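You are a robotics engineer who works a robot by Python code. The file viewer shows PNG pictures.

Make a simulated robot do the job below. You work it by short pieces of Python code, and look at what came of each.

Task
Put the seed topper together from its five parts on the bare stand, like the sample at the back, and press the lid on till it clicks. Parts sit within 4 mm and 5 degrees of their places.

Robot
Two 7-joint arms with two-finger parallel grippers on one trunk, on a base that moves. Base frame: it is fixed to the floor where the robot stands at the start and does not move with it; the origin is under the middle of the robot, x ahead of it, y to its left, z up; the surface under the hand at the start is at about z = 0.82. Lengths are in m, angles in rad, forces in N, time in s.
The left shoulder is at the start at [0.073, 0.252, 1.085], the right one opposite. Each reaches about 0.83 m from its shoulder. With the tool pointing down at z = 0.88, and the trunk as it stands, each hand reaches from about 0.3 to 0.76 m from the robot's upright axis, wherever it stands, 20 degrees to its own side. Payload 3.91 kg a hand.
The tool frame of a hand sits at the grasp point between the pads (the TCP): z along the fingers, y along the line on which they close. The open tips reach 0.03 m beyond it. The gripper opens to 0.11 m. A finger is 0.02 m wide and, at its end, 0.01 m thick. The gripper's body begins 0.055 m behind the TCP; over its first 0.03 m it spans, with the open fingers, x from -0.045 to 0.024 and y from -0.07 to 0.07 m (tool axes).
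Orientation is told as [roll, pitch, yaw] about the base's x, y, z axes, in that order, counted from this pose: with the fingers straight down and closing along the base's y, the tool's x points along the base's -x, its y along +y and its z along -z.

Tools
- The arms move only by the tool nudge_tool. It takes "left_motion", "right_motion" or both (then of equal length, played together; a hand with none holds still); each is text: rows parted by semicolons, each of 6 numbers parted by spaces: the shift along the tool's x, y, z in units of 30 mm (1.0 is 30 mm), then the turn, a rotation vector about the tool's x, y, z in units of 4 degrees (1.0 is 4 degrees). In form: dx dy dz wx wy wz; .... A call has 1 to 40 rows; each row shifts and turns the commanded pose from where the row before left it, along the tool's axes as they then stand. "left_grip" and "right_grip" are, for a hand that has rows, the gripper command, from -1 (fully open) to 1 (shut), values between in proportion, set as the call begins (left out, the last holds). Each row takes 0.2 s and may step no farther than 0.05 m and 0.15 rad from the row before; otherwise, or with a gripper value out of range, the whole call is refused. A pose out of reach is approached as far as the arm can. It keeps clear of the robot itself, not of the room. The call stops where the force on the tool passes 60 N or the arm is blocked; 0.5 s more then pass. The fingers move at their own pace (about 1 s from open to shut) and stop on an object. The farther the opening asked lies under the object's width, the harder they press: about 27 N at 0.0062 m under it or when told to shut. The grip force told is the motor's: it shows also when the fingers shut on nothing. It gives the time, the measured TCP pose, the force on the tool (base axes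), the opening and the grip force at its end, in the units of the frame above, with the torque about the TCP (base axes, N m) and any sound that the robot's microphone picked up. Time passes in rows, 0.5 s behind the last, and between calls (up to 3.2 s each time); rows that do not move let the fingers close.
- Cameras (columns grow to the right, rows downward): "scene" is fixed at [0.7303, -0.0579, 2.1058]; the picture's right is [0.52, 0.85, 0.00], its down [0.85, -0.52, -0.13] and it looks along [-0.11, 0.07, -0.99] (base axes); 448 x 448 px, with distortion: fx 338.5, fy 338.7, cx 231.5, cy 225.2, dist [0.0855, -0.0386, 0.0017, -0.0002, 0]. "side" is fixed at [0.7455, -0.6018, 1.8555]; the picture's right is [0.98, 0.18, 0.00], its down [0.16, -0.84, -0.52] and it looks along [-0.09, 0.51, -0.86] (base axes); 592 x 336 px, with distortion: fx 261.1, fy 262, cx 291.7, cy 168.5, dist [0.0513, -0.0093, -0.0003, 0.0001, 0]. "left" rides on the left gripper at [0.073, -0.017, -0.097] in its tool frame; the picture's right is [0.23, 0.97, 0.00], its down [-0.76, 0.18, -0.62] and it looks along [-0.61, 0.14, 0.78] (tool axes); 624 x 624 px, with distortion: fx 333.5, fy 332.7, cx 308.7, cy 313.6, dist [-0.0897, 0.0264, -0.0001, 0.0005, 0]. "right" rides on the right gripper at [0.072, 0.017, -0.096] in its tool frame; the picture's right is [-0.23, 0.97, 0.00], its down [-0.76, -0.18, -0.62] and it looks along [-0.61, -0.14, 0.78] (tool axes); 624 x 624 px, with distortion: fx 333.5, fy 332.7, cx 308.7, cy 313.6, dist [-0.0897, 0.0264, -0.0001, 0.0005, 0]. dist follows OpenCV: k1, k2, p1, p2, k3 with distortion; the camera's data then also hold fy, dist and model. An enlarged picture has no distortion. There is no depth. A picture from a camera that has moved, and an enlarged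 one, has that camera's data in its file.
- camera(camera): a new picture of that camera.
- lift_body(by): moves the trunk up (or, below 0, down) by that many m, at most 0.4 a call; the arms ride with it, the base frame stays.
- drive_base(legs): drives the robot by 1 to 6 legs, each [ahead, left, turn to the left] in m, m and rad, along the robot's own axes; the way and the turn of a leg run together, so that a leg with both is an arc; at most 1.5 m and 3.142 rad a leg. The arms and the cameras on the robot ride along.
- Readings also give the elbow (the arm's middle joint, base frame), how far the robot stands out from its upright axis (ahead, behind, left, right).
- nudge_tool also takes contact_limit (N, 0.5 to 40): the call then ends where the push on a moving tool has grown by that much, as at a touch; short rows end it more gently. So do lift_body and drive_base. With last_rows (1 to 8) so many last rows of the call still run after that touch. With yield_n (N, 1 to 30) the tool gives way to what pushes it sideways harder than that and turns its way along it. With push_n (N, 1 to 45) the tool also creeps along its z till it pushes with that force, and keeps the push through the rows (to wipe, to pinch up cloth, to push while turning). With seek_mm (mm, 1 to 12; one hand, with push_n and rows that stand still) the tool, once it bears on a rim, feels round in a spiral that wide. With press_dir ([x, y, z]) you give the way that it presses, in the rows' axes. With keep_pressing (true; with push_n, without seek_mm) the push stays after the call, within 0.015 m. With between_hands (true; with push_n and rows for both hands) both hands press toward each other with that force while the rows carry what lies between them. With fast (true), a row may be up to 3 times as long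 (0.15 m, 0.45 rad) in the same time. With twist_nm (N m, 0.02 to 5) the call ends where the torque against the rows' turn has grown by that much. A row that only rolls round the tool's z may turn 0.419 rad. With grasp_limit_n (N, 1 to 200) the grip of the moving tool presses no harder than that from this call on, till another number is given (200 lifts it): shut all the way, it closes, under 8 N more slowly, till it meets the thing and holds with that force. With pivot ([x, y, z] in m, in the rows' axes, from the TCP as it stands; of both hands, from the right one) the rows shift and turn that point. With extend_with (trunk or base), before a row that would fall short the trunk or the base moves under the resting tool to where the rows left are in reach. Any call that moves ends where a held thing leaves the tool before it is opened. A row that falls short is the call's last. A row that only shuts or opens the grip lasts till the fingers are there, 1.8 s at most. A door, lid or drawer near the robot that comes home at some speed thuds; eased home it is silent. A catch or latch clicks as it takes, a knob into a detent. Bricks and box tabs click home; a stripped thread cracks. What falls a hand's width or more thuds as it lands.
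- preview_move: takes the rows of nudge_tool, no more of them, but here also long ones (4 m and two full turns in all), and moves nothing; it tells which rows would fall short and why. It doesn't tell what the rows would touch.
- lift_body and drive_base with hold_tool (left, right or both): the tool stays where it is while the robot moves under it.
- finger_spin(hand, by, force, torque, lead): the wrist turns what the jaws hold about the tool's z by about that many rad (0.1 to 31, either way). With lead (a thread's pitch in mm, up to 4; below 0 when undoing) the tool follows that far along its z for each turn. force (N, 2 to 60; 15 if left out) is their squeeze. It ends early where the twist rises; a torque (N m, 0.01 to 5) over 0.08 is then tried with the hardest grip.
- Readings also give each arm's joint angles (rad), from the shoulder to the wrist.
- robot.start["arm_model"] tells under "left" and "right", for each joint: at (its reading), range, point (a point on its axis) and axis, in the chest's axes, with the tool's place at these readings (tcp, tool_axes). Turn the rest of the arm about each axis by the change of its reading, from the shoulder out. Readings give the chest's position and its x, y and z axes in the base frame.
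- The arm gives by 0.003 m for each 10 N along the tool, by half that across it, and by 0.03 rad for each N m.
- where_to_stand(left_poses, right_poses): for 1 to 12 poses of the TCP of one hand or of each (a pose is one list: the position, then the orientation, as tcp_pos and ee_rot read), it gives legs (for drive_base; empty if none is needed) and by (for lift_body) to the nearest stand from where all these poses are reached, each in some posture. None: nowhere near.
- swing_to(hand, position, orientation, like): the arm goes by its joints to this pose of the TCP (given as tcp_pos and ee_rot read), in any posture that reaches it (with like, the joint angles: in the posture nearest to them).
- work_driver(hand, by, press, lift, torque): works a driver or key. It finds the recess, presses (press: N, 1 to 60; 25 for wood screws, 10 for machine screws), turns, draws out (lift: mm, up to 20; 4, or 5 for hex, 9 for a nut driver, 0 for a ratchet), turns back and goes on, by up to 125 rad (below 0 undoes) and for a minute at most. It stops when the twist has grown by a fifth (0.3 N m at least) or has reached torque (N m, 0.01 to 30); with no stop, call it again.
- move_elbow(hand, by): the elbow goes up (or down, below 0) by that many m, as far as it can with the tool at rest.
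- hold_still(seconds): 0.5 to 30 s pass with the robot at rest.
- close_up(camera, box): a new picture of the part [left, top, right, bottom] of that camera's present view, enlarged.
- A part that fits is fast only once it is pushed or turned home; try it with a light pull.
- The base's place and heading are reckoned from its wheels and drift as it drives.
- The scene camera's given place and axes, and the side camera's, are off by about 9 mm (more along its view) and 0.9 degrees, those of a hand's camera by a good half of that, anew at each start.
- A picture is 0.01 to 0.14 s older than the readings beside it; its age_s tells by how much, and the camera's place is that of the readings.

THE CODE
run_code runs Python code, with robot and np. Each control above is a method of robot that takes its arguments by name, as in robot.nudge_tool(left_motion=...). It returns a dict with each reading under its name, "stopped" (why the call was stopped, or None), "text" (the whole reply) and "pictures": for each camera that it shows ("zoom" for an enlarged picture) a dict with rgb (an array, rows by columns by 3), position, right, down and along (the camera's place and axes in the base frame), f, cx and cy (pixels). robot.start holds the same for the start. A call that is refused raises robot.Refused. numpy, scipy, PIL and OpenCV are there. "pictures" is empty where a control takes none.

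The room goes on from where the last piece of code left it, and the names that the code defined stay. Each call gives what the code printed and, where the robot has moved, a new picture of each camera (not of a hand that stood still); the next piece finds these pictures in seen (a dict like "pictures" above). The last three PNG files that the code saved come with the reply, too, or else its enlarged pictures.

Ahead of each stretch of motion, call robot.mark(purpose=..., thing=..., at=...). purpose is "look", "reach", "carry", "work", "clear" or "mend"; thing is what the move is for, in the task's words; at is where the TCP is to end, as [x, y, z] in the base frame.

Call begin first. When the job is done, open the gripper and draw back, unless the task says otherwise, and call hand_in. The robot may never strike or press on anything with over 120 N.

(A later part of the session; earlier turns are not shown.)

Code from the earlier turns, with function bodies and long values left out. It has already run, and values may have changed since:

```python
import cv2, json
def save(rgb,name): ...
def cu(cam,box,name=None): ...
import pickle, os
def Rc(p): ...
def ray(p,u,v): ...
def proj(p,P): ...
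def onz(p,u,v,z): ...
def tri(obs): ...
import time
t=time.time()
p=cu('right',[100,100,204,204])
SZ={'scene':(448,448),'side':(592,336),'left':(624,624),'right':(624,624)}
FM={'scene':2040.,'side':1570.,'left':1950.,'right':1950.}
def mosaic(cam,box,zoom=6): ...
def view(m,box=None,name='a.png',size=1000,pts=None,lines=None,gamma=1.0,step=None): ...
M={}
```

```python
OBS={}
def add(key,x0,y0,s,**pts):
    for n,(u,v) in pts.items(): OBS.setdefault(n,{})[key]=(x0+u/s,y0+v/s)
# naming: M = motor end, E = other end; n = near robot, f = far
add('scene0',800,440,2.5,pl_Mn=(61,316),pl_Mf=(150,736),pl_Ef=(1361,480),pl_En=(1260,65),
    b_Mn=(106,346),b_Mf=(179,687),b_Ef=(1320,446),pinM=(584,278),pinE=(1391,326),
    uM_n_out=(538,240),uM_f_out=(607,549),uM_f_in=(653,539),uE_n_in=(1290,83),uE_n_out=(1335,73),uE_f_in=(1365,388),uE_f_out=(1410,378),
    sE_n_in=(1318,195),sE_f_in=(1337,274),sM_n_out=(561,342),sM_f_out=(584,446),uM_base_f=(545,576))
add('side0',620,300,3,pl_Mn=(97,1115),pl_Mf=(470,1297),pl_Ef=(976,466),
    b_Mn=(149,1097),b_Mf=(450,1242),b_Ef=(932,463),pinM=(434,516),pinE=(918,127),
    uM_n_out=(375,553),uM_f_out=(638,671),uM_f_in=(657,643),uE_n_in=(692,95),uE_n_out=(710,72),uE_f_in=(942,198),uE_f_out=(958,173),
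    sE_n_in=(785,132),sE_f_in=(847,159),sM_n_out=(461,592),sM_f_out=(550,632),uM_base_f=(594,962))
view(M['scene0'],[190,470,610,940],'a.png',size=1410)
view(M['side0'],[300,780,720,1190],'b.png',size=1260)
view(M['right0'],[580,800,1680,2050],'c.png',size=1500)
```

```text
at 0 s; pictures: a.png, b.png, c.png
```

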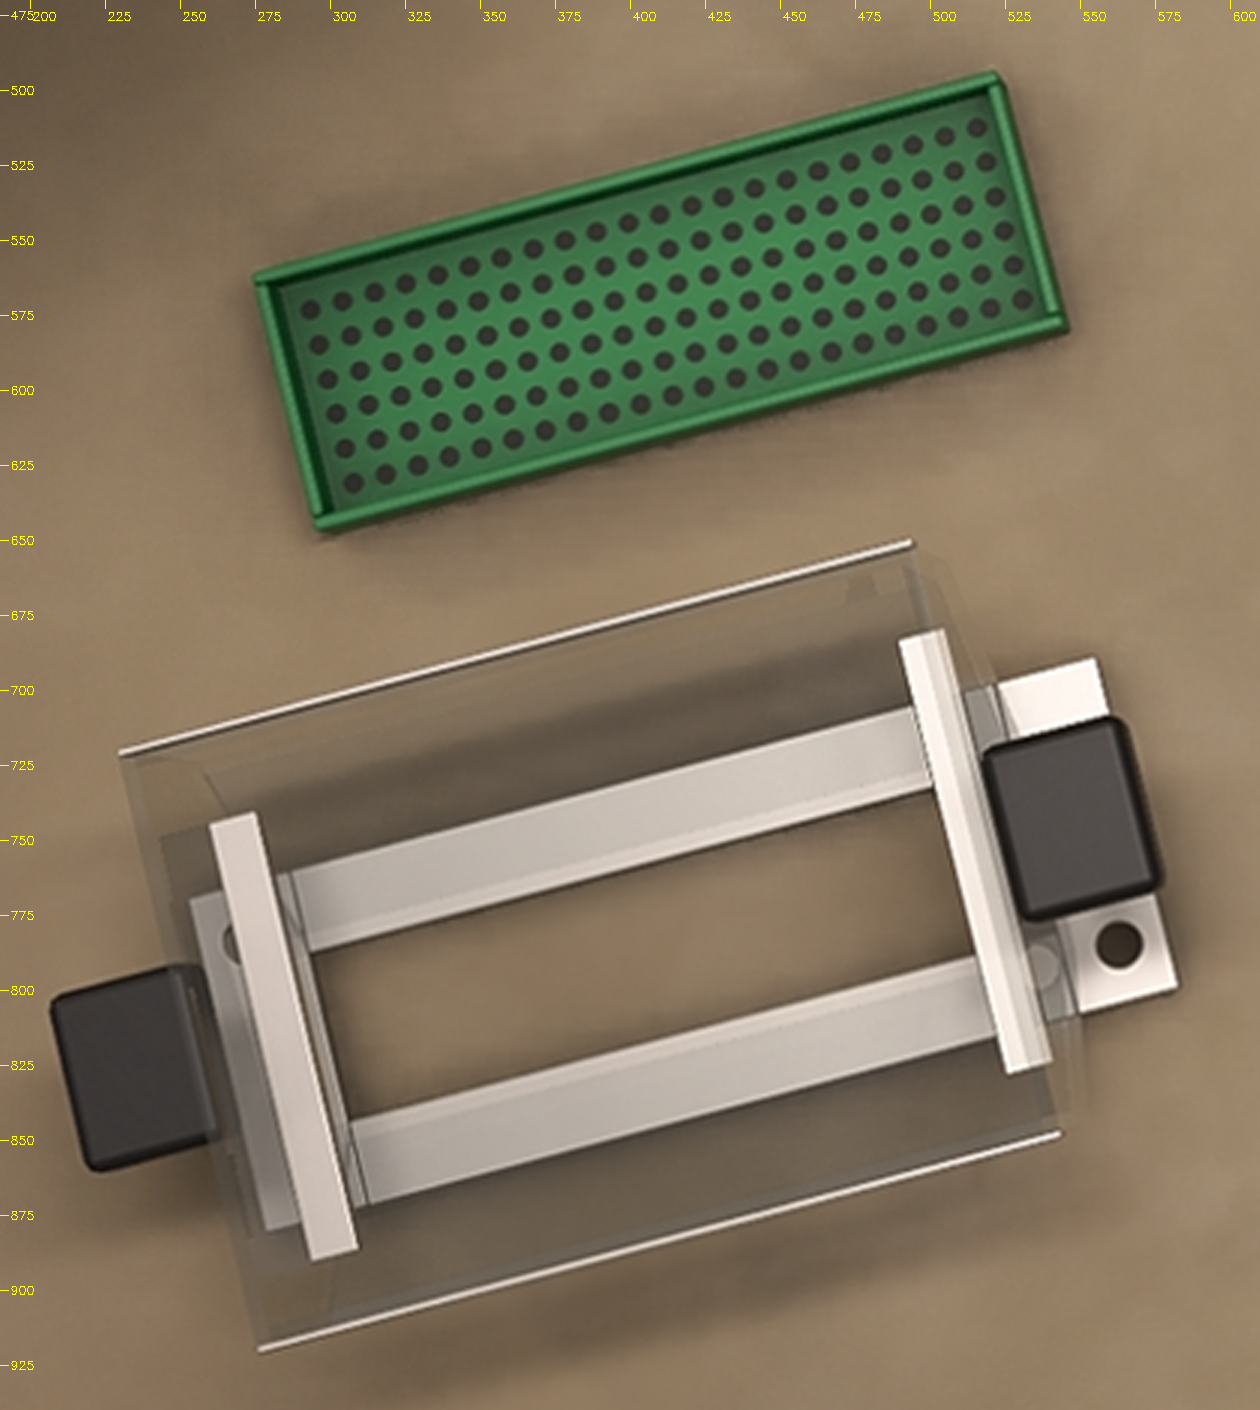

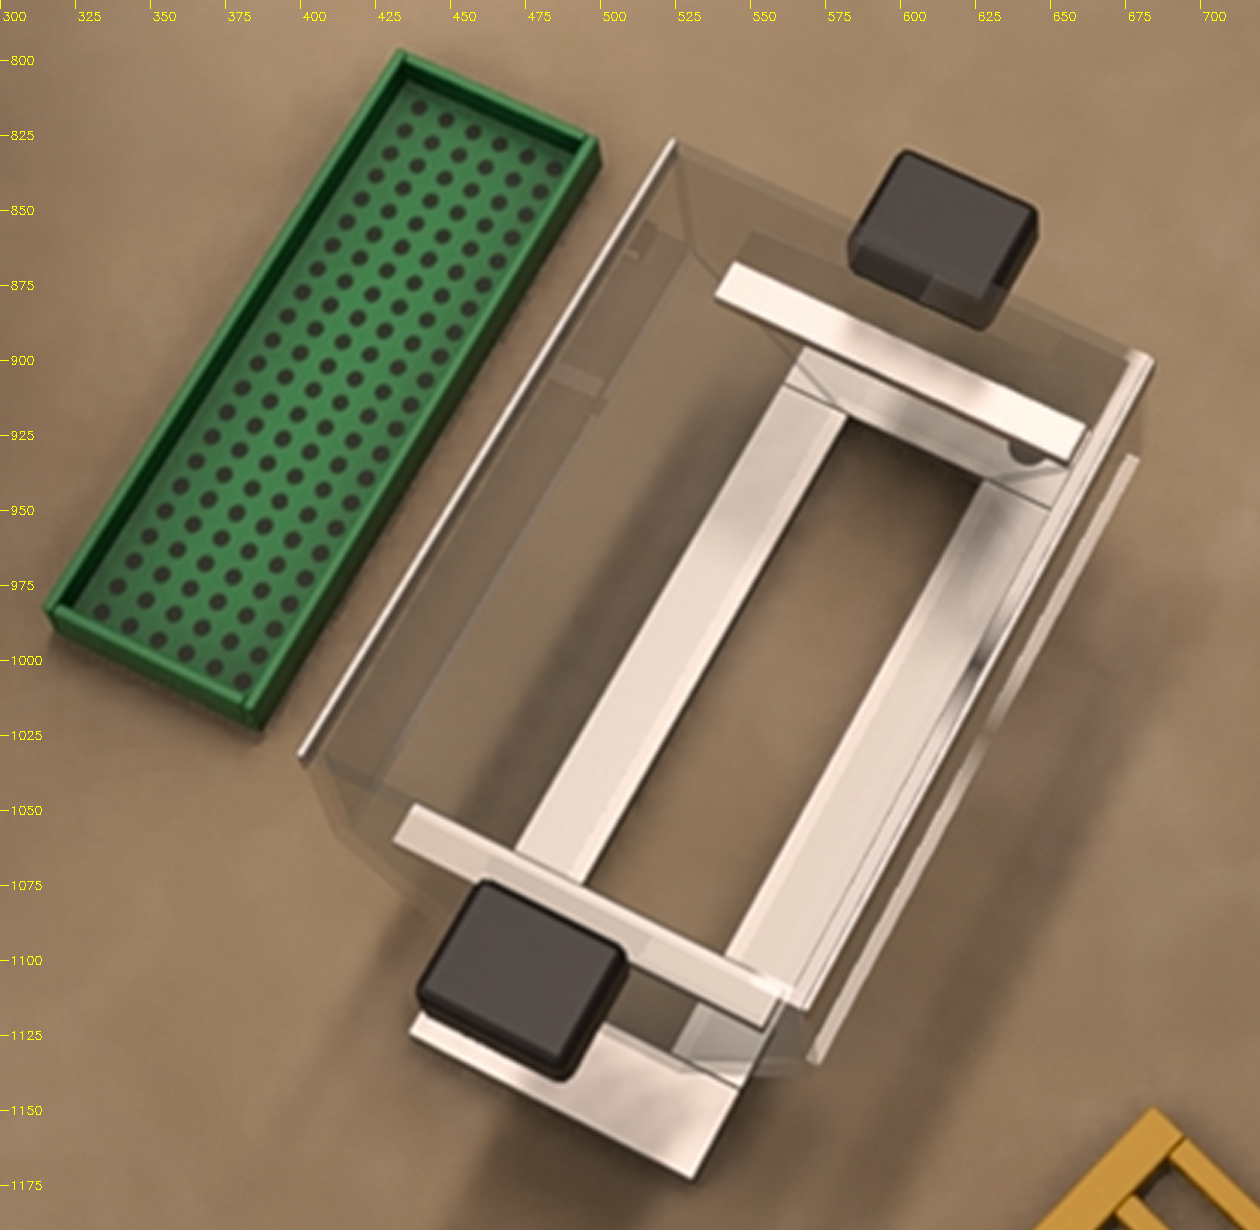

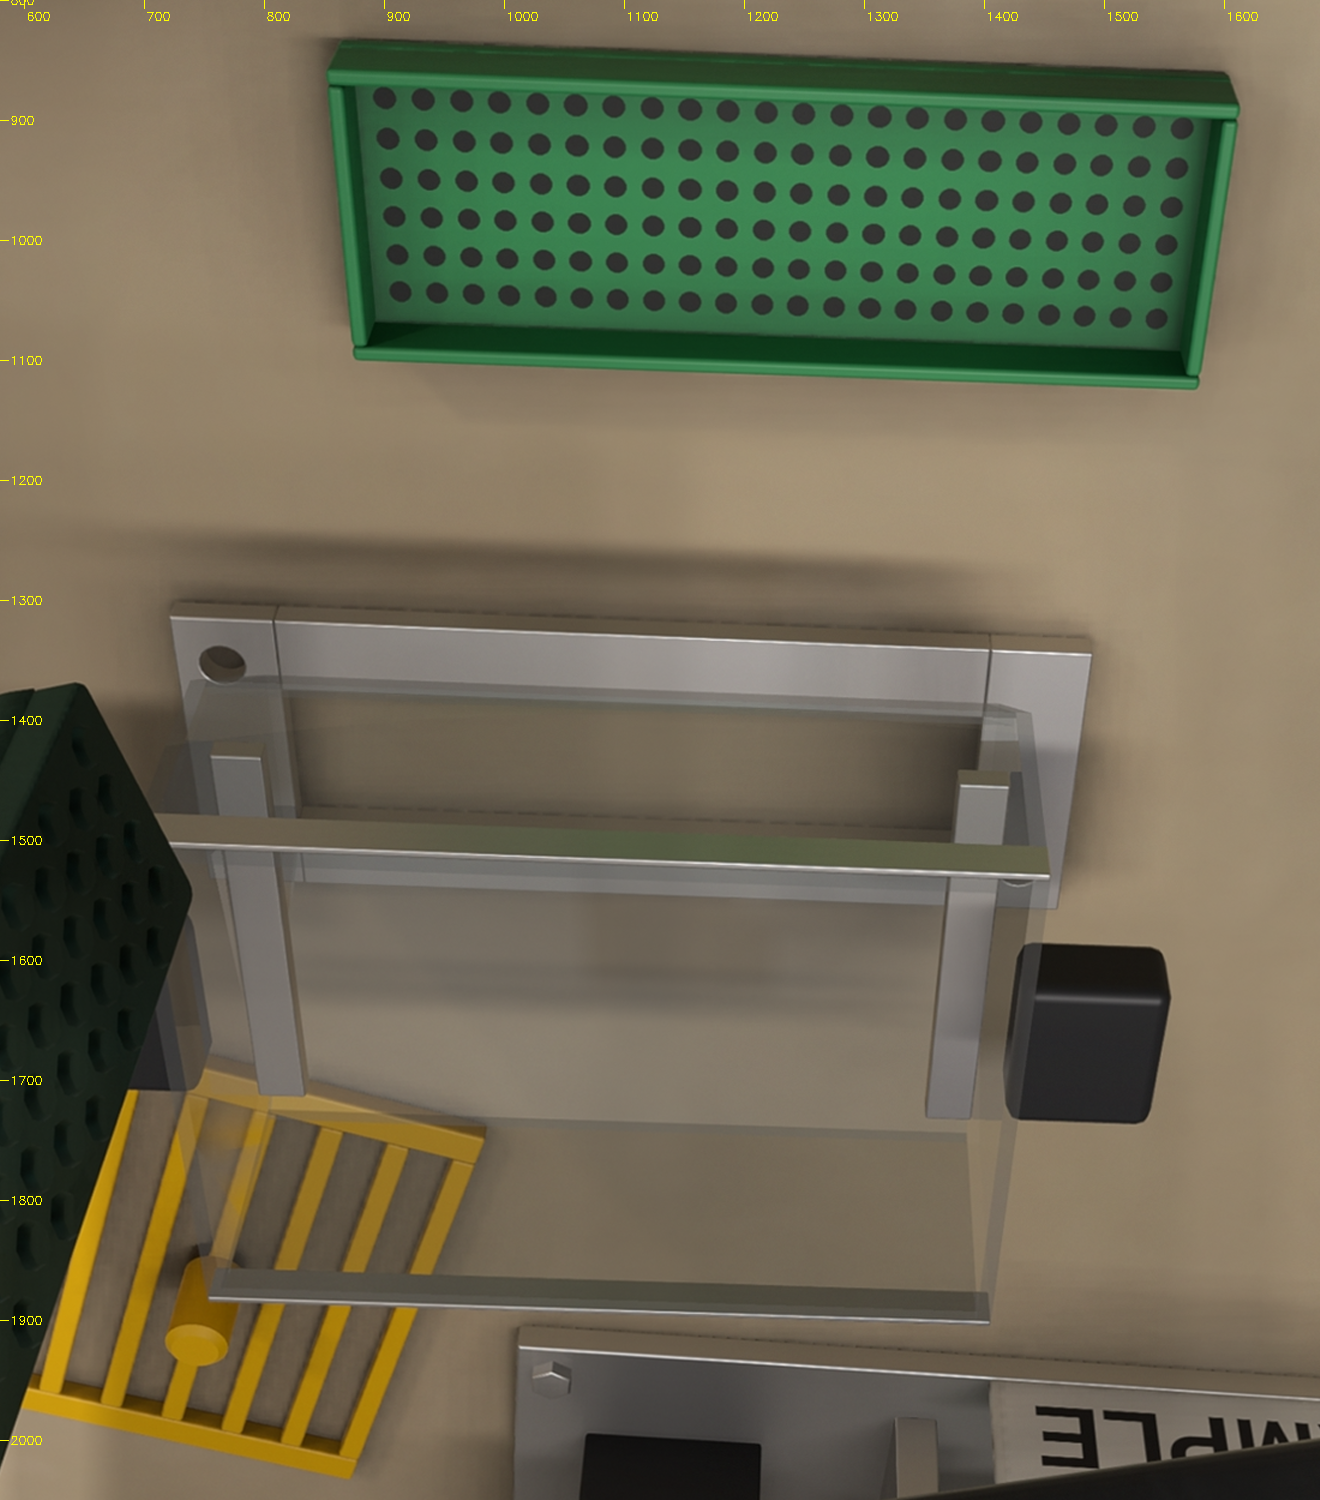

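```python
add('scene0',190,470,3,td_Mn=(310.5,310),td_Mf=(353.5,483),td_En=(977,127.5),td_Ef=(1022.5,300),
    tr_Mn=(253,274),tr_Mf=(316,534),tr_En=(999,70),tr_Ef=(1068,328),
    h_rim_Mn=(119,752),h_rim_En=(911,542),h_rim_Mf=(258,1350),h_rim_Ef=(1061,1134),
    h_lM_no=(209,824),h_lM_ni=(255,812),h_lM_fo=(312,1260),h_lM_fi=(358,1248),h_lE_ni=(899,640),h_lE_no=(943,629),h_lE_fi=(1007,1074),h_lE_fo=(1052,1061),
    h_fl_En=(1095,658),h_fl_Ef=(1178,987),h_fl_Mn=(190,899),h_fl_Mf=(267,1231),h_holeE=(1119,944),tabM=(132,1067),tabE=(1068,817))
add('side0',300,780,3,td_Mn=(101.5,612),td_Mf=(243,681),td_En=(419,107),td_Ef=(554.5,168.5),
    tr_Mn=(44,608),tr_Mf=(253,713),tr_En=(400,48),tr_Ef=(599,139),
    h_rim_Mn=(301,757),h_rim_En=(673,140),h_rim_Mf=(807,1009),h_rim_Ef=(1154,361),
    h_lM_no=(393,839),h_lM_ni=(415,803),h_lM_fo=(763,1027),h_lM_fi=(783,988),h_lE_ni=(714,294),h_lE_no=(735,262),h_lE_fi=(1068,462),h_lE_fo=(1086,427),
    h_fl_En=(805,347),h_fl_Mn=(409,1032),h_fl_Mf=(692,1179),tabM=(522,969),tabE=(944,224))
add('right0',580,800,1.2,td_Mn=(384.5,98),td_Mf=(400.5,291.5),td_En=(1182,128),td_Ef=(1156.5,318.5),
    tr_Mn=(328,73),tr_Mf=(354,360),tr_En=(1240,108),tr_Ef=(1199,390),
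    h_rim_En=(1049,876),h_rim_Mf=(209,1299),h_rim_Ef=(989,1323),
    h_lM_no=(211,756),h_lM_ni=(261,757),h_lM_fo=(259,1095),h_lM_fi=(304,1096),h_lE_ni=(961,785),h_lE_no=(1009,787),h_lE_fi=(927,1117),h_lE_fo=(971,1118),
    h_fl_En=(1092,654),h_fl_Ef=(1057,908),h_fl_Mn=(170,617),h_holeM=(222.5,664),tabE=(1091,1059),g_knob=(196,1345),sb_Mn=(551,1384),spl_Mn=(518,1346))
view(M['scene0'],[190,940,1010,1400],'a.png',size=1640)
view(M['side0'],[550,900,1170,1470],'b.png',size=1550)
view(M['side0'],[890,560,1290,1020],'c.png',size=1150)
```

```text
at 0 s; pictures: a.png, b.png, c.png
```

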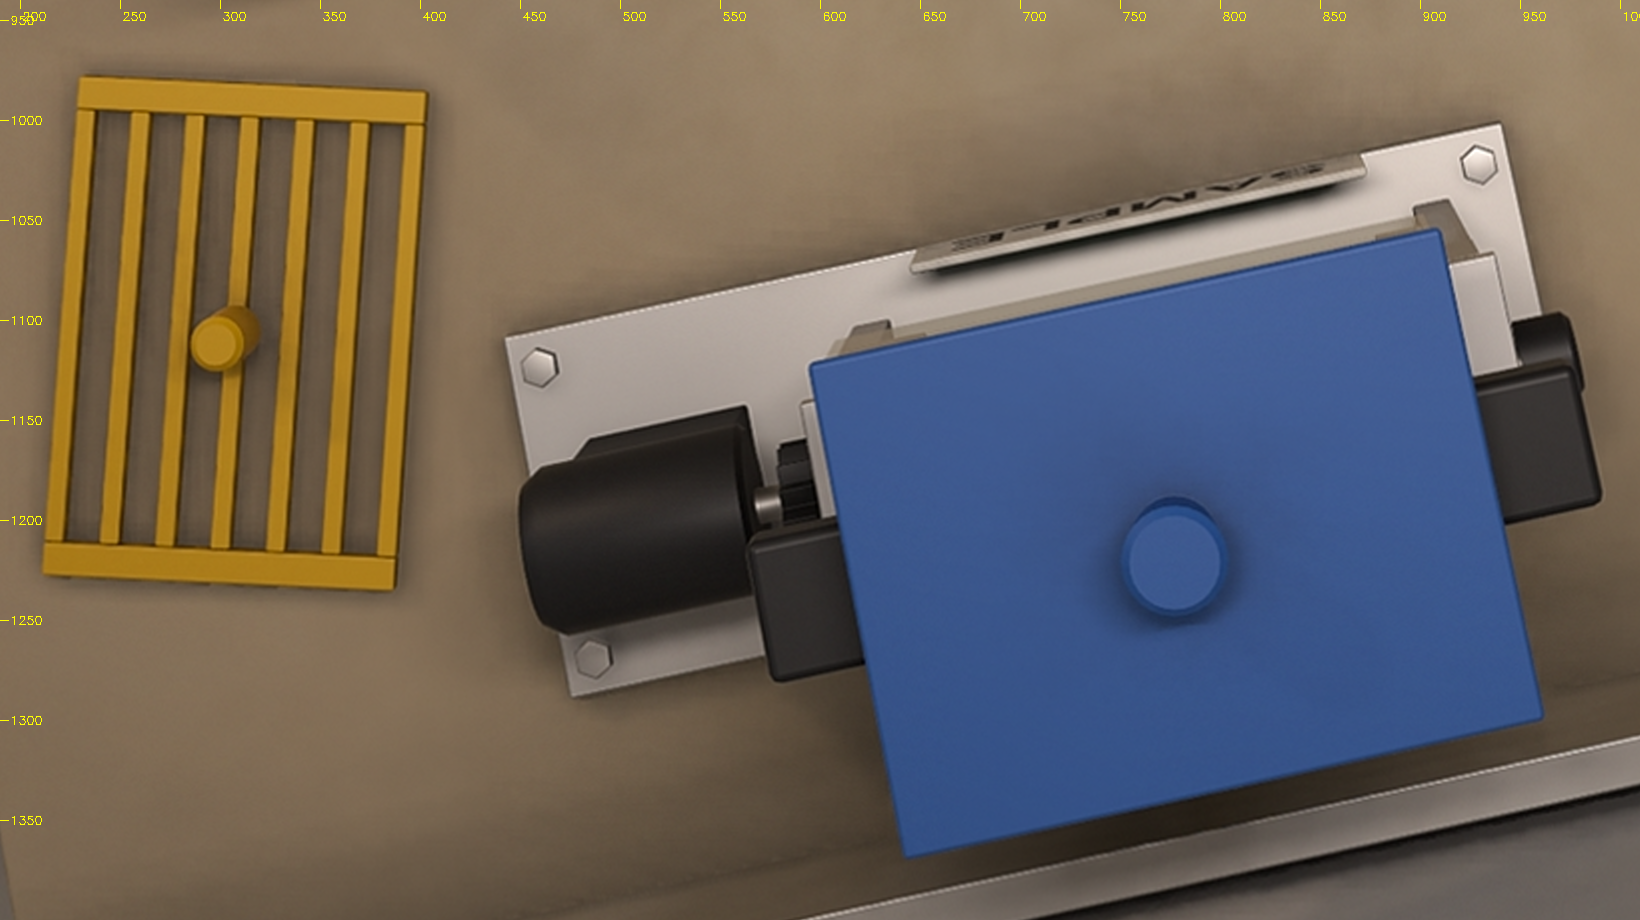

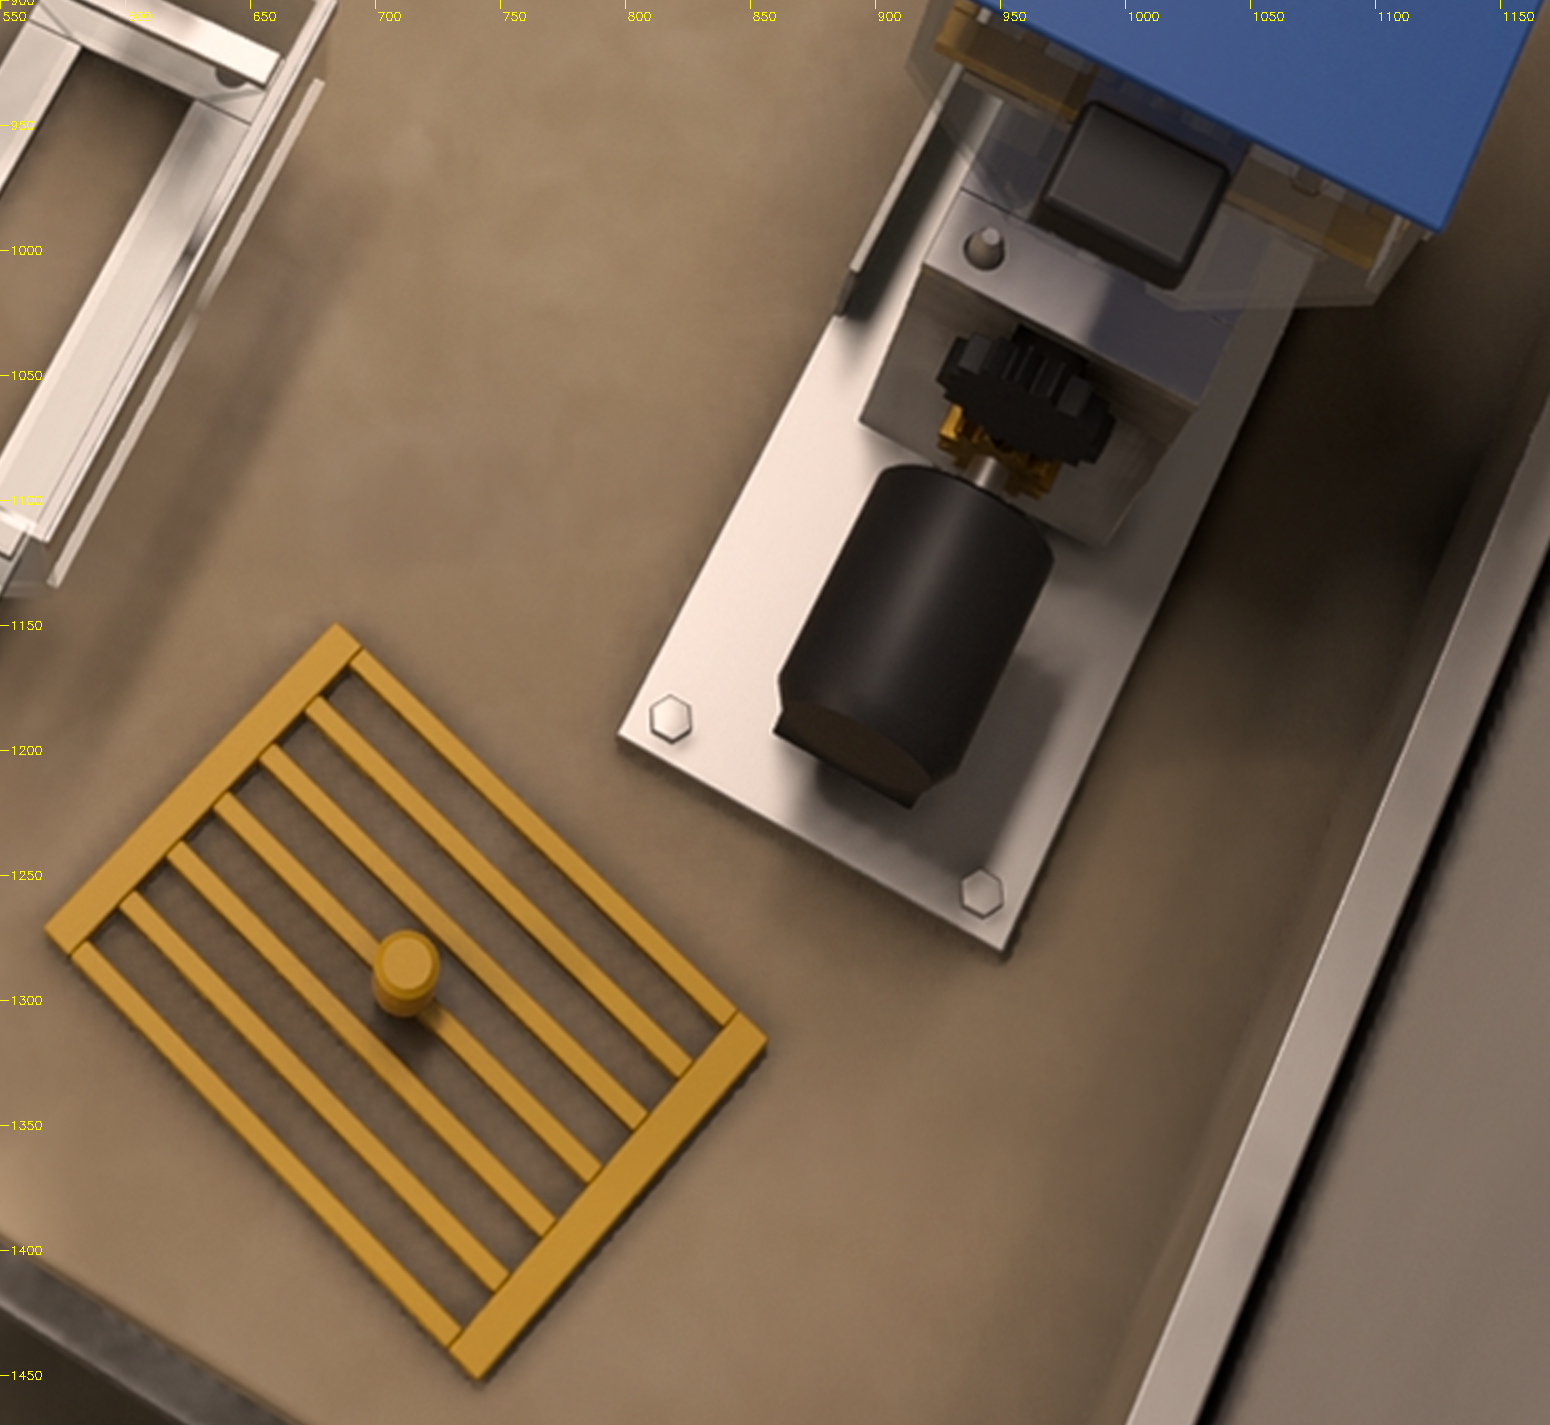

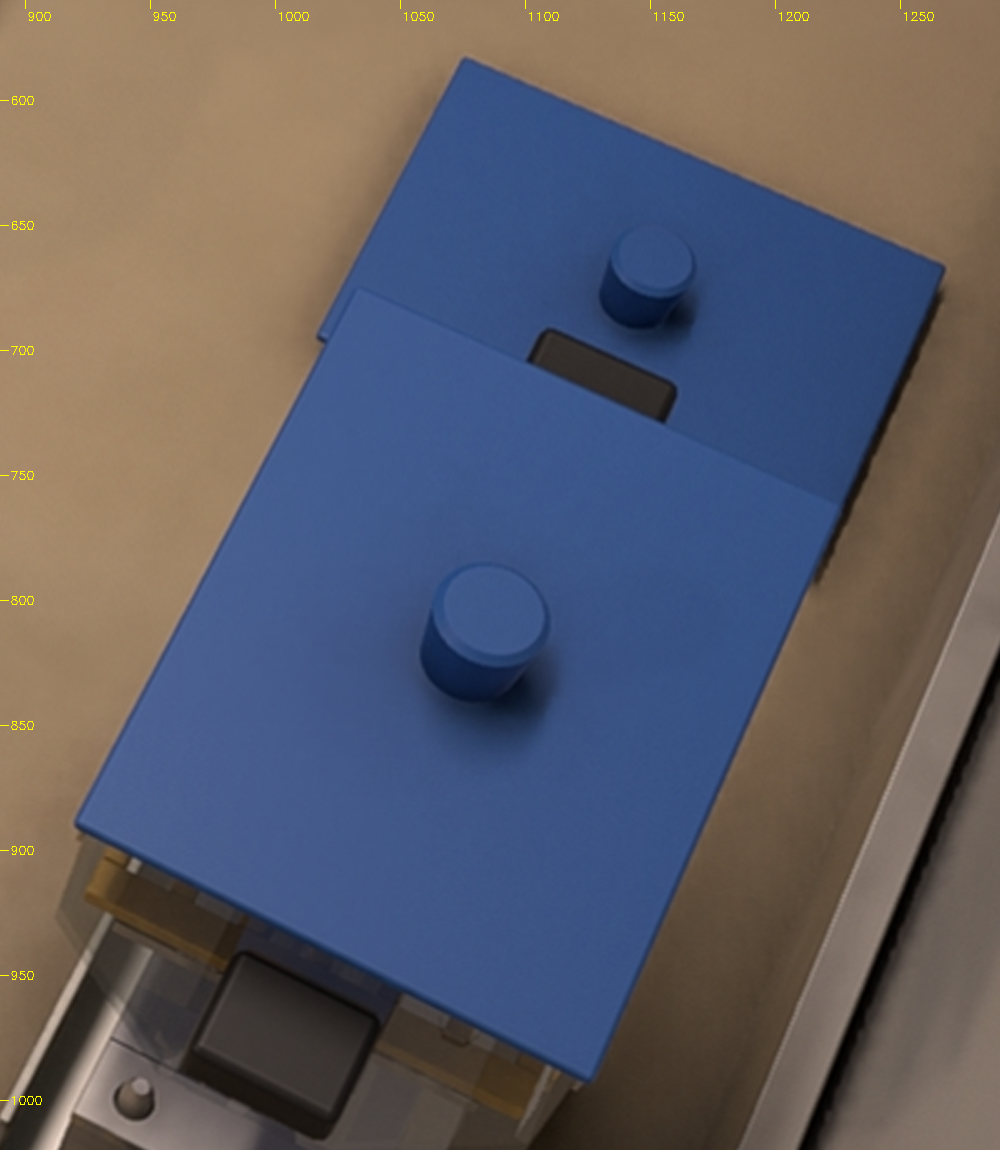

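```python
add('scene0',190,940,2,g_Mn=(80,77),g_En=(427,92),g_Mf=(43,573),g_Ef=(394,590),g_knob=(216.5,344.5),
    spl_Mn=(504,338),spl_Mf=(571,696),spl_En=(1501,124),sb_Mn=(539.5,368.5),sb_Mf=(593.5,660.5),
    sl_Mn=(809,364),sl_Mf=(903,858),sl_En=(1440,227),sl_Ef=(1544,718),sl_knob=(1174,561))
add('side0',550,900,2.5,g_Mn=(45,928),g_En=(336,623),g_Mf=(478,1379),g_Ef=(767,1039),g_knob=(407.5,963),
    spl_Mn=(618,734),spl_Mf=(1003,949),sb_Mn=(671,717),sb_Mf=(982,892),s_pinM=(991,237))
add('side0',890,560,2.5,sl_Mn=(75,823),sl_Mf=(594,1079),sl_En=(357,288),sl_Ef=(841,504),sl_knob=(490.5,611),
    l_En=(464,57),l_Ef=(946,267),l_Mn=(317,335),l_knob=(652,258))
add('right0',580,800,1.2,g_En=(485,1137),g_Ef=(352,1478))
view(M['scene0'],[1060,860,1400,1210],'a.png',size=1050)
view(M['scene0'],[1410,190,1830,400],'b.png',size=1470)
view(M['side0'],[770,110,970,330],'c.png',size=1100,gamma=0.7)
```

```text
at 0 s; pictures: a.png, b.png, c.png
```

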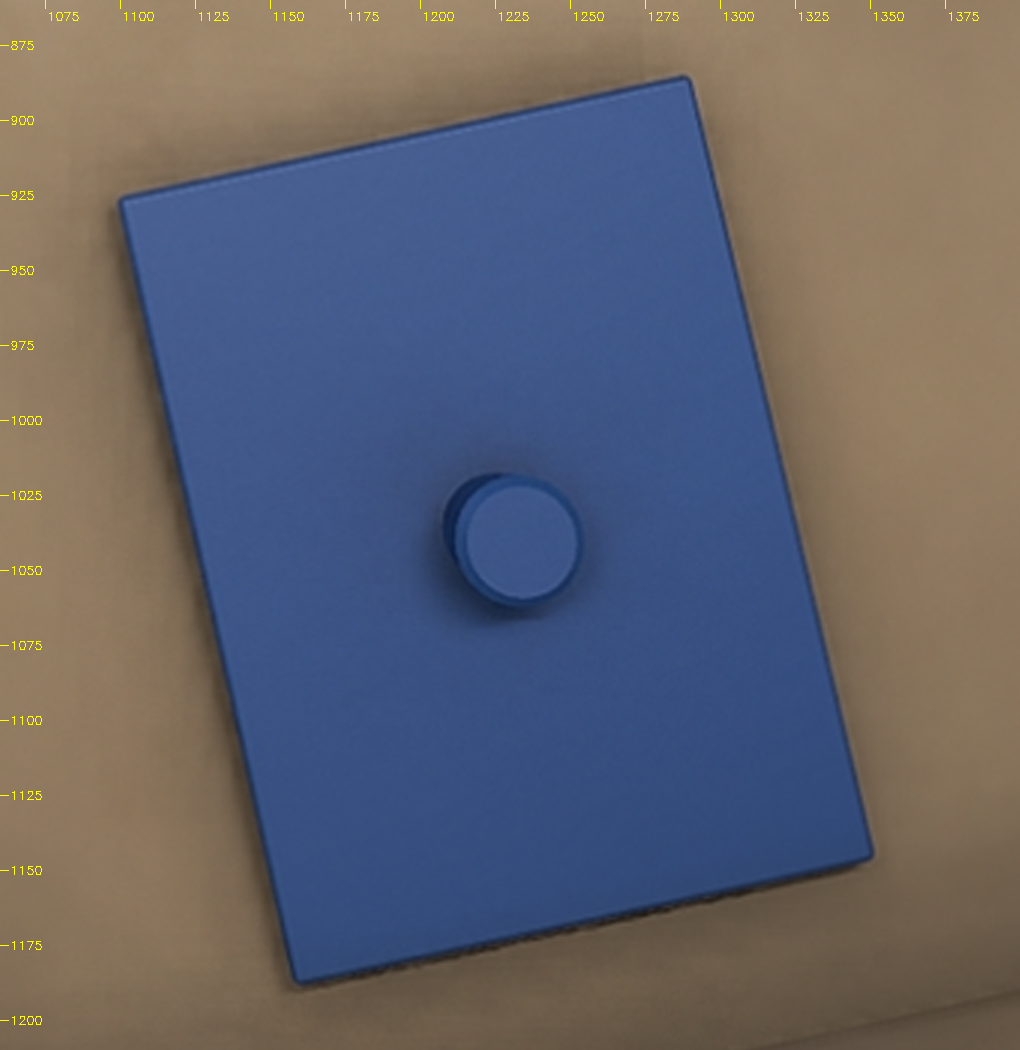

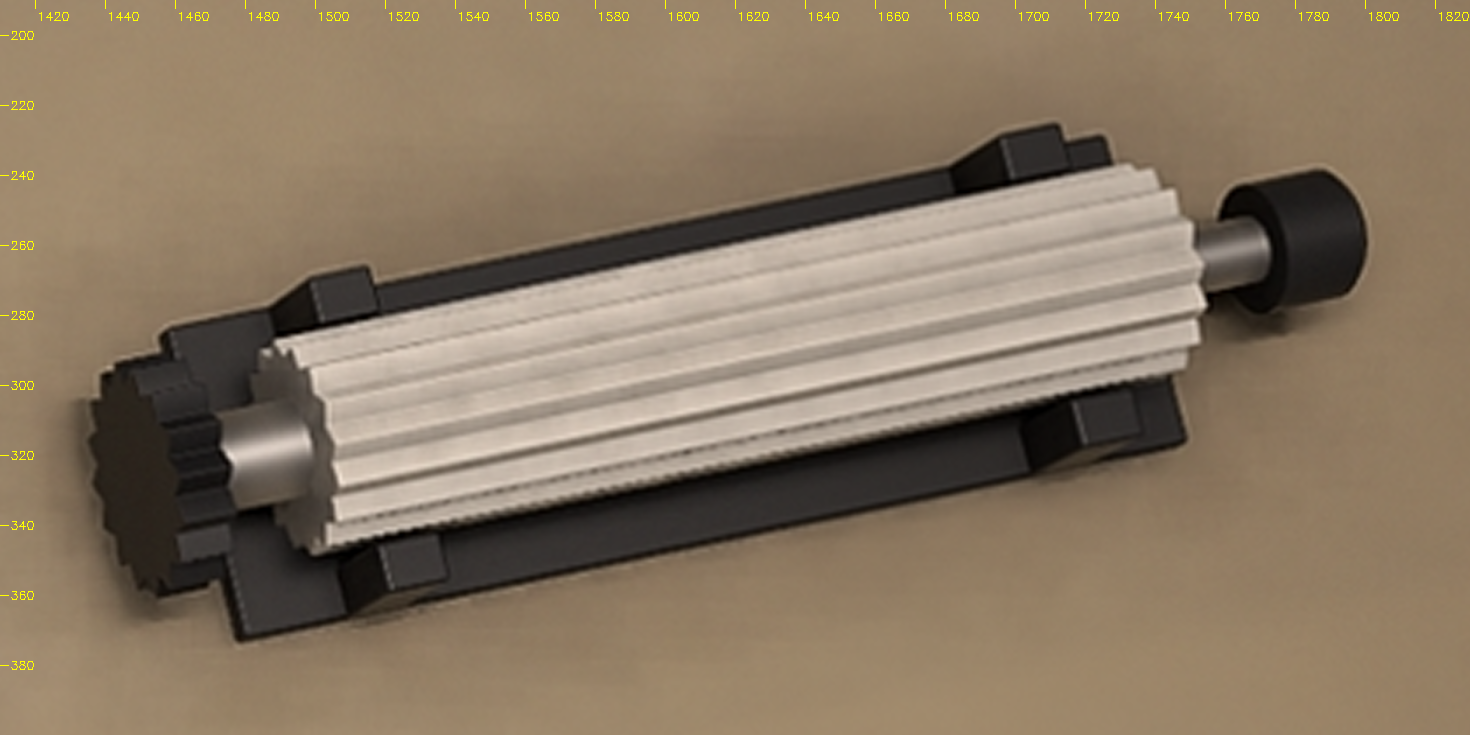

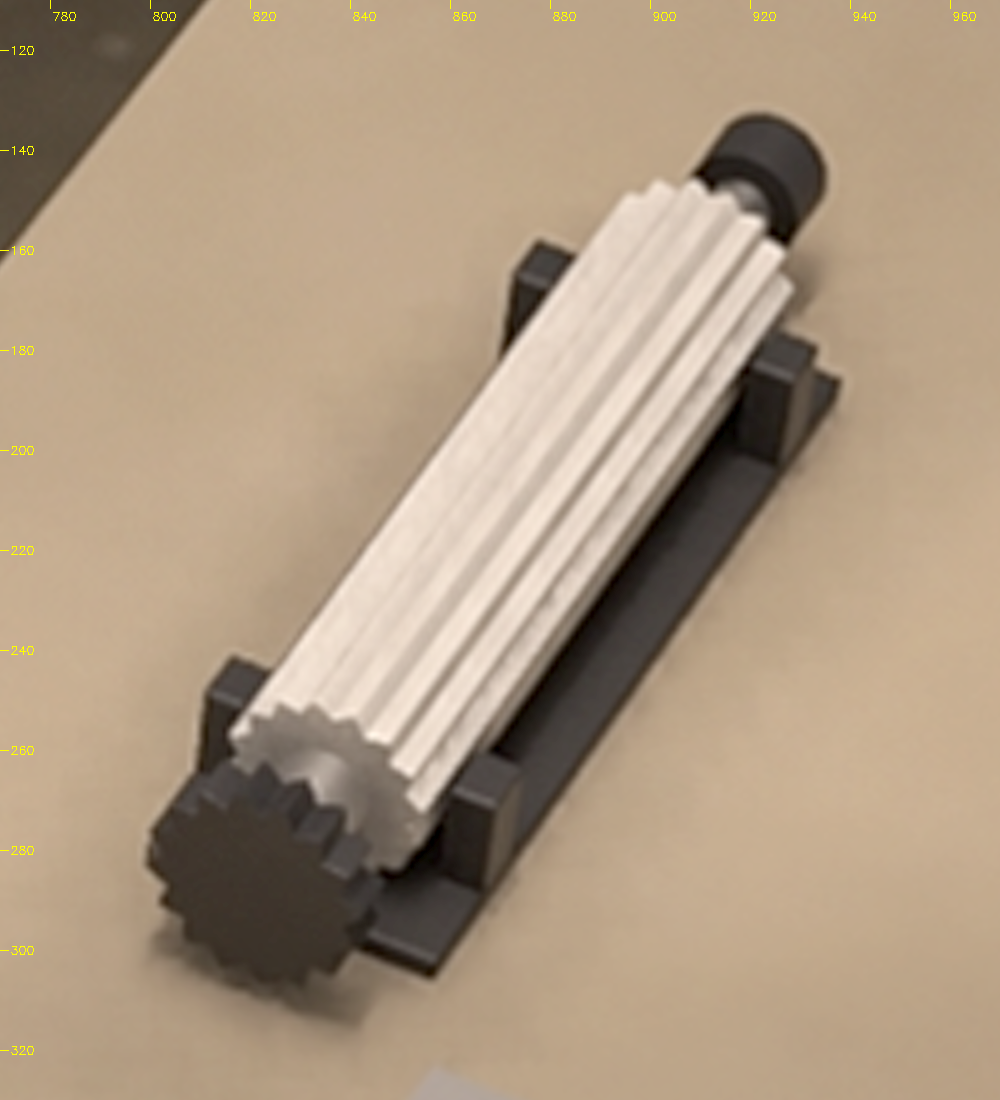

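```python
view(M['right0'],[2040,1250,3267,1850],'a.png',size=1227)
view(M['left0'],[500,450,1900,1500],'b.png',size=1400)
view(M['right0'],[0,0,300,300],'c.png',size=600)
```

```text
at 0 s; pictures: a.png, b.png, c.png
```

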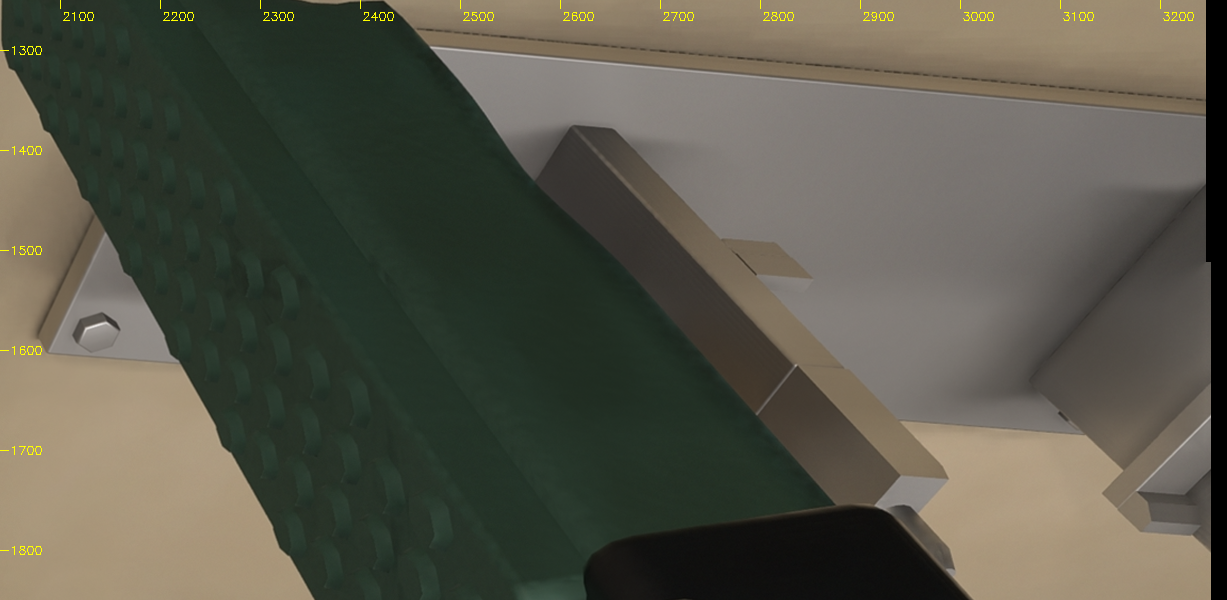

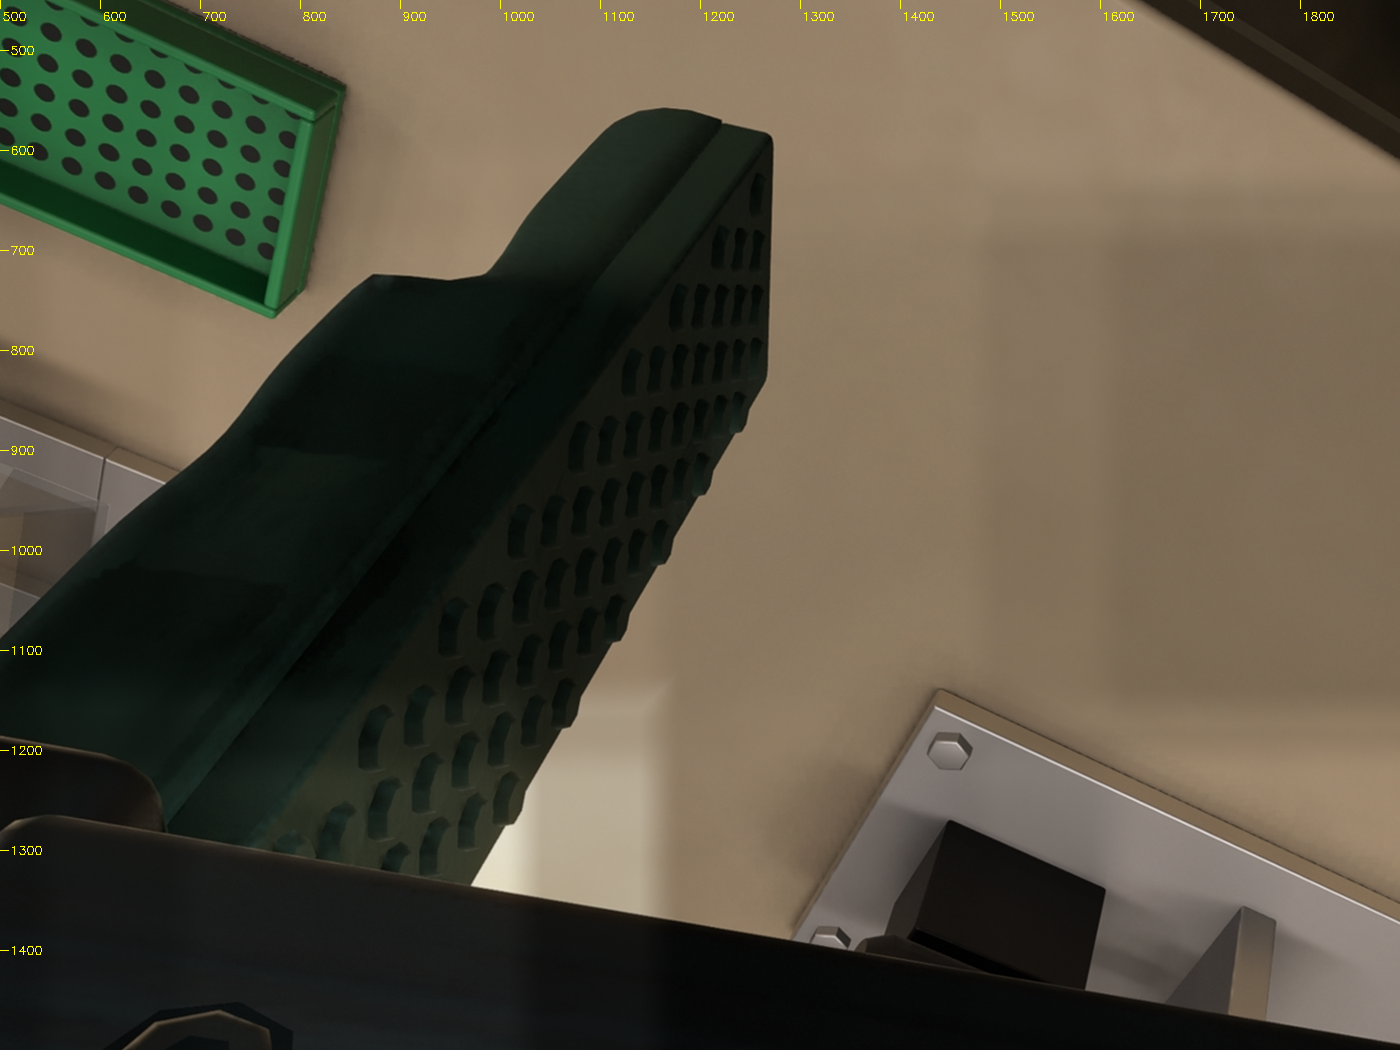

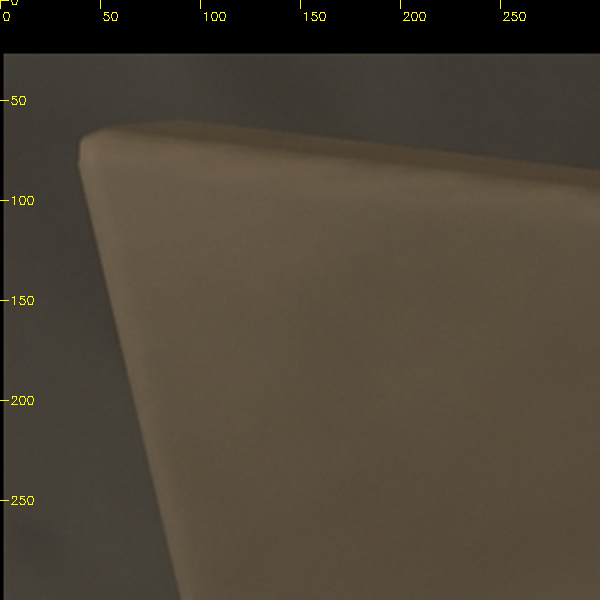

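```python
add('scene0',1060,860,3,l_Mn=(118,199),l_En=(690,74),l_Ef=(875,858),l_Mf=(296,986),l_knob=(522,542))
add('right0',2040,1250,1,pl_Mf=(48,352),b_Mf=(99.5,337.5),uM_n_out=(901,475),uM_n_in=(948,479))
add('left0',500,450,1,td_Ef=(266.5,250),tr_Ef=(275,319),tr_En=(318,117),pl_Mn=(935,706),b_Mn=(948,755))
add('scene0',800,440,2.5,uM_n_in=(585,231))
add('side0',620,300,3,uM_n_in=(395,528))
add('scene0',1410,190,3.5,cr_Mf=(240,641),cr_Ef=(1187,440),cp_Mf=(388,592),cp_Ef=(1086,446),cp_En=(1059,123),cp_Mn=(368,265))
add('side0',770,110,5,cr_Mf=(433,965),cr_Ef=(842,378),cp_Mf=(497,803),cp_Ef=(794,379),cp_En=(537,240),cp_Mn=(231,656))
view(M['right0'],[480,1320,880,1720],'a.png',size=800,gamma=0.6)
view(M['right0'],[1950,1020,2350,1420],'b.png',size=800,gamma=0.6)
view(M['left0'],[2580,850,2980,1250],'c.png',size=800,gamma=0.6)
```

```text
at 0 s; pictures: a.png, b.png, c.png
```

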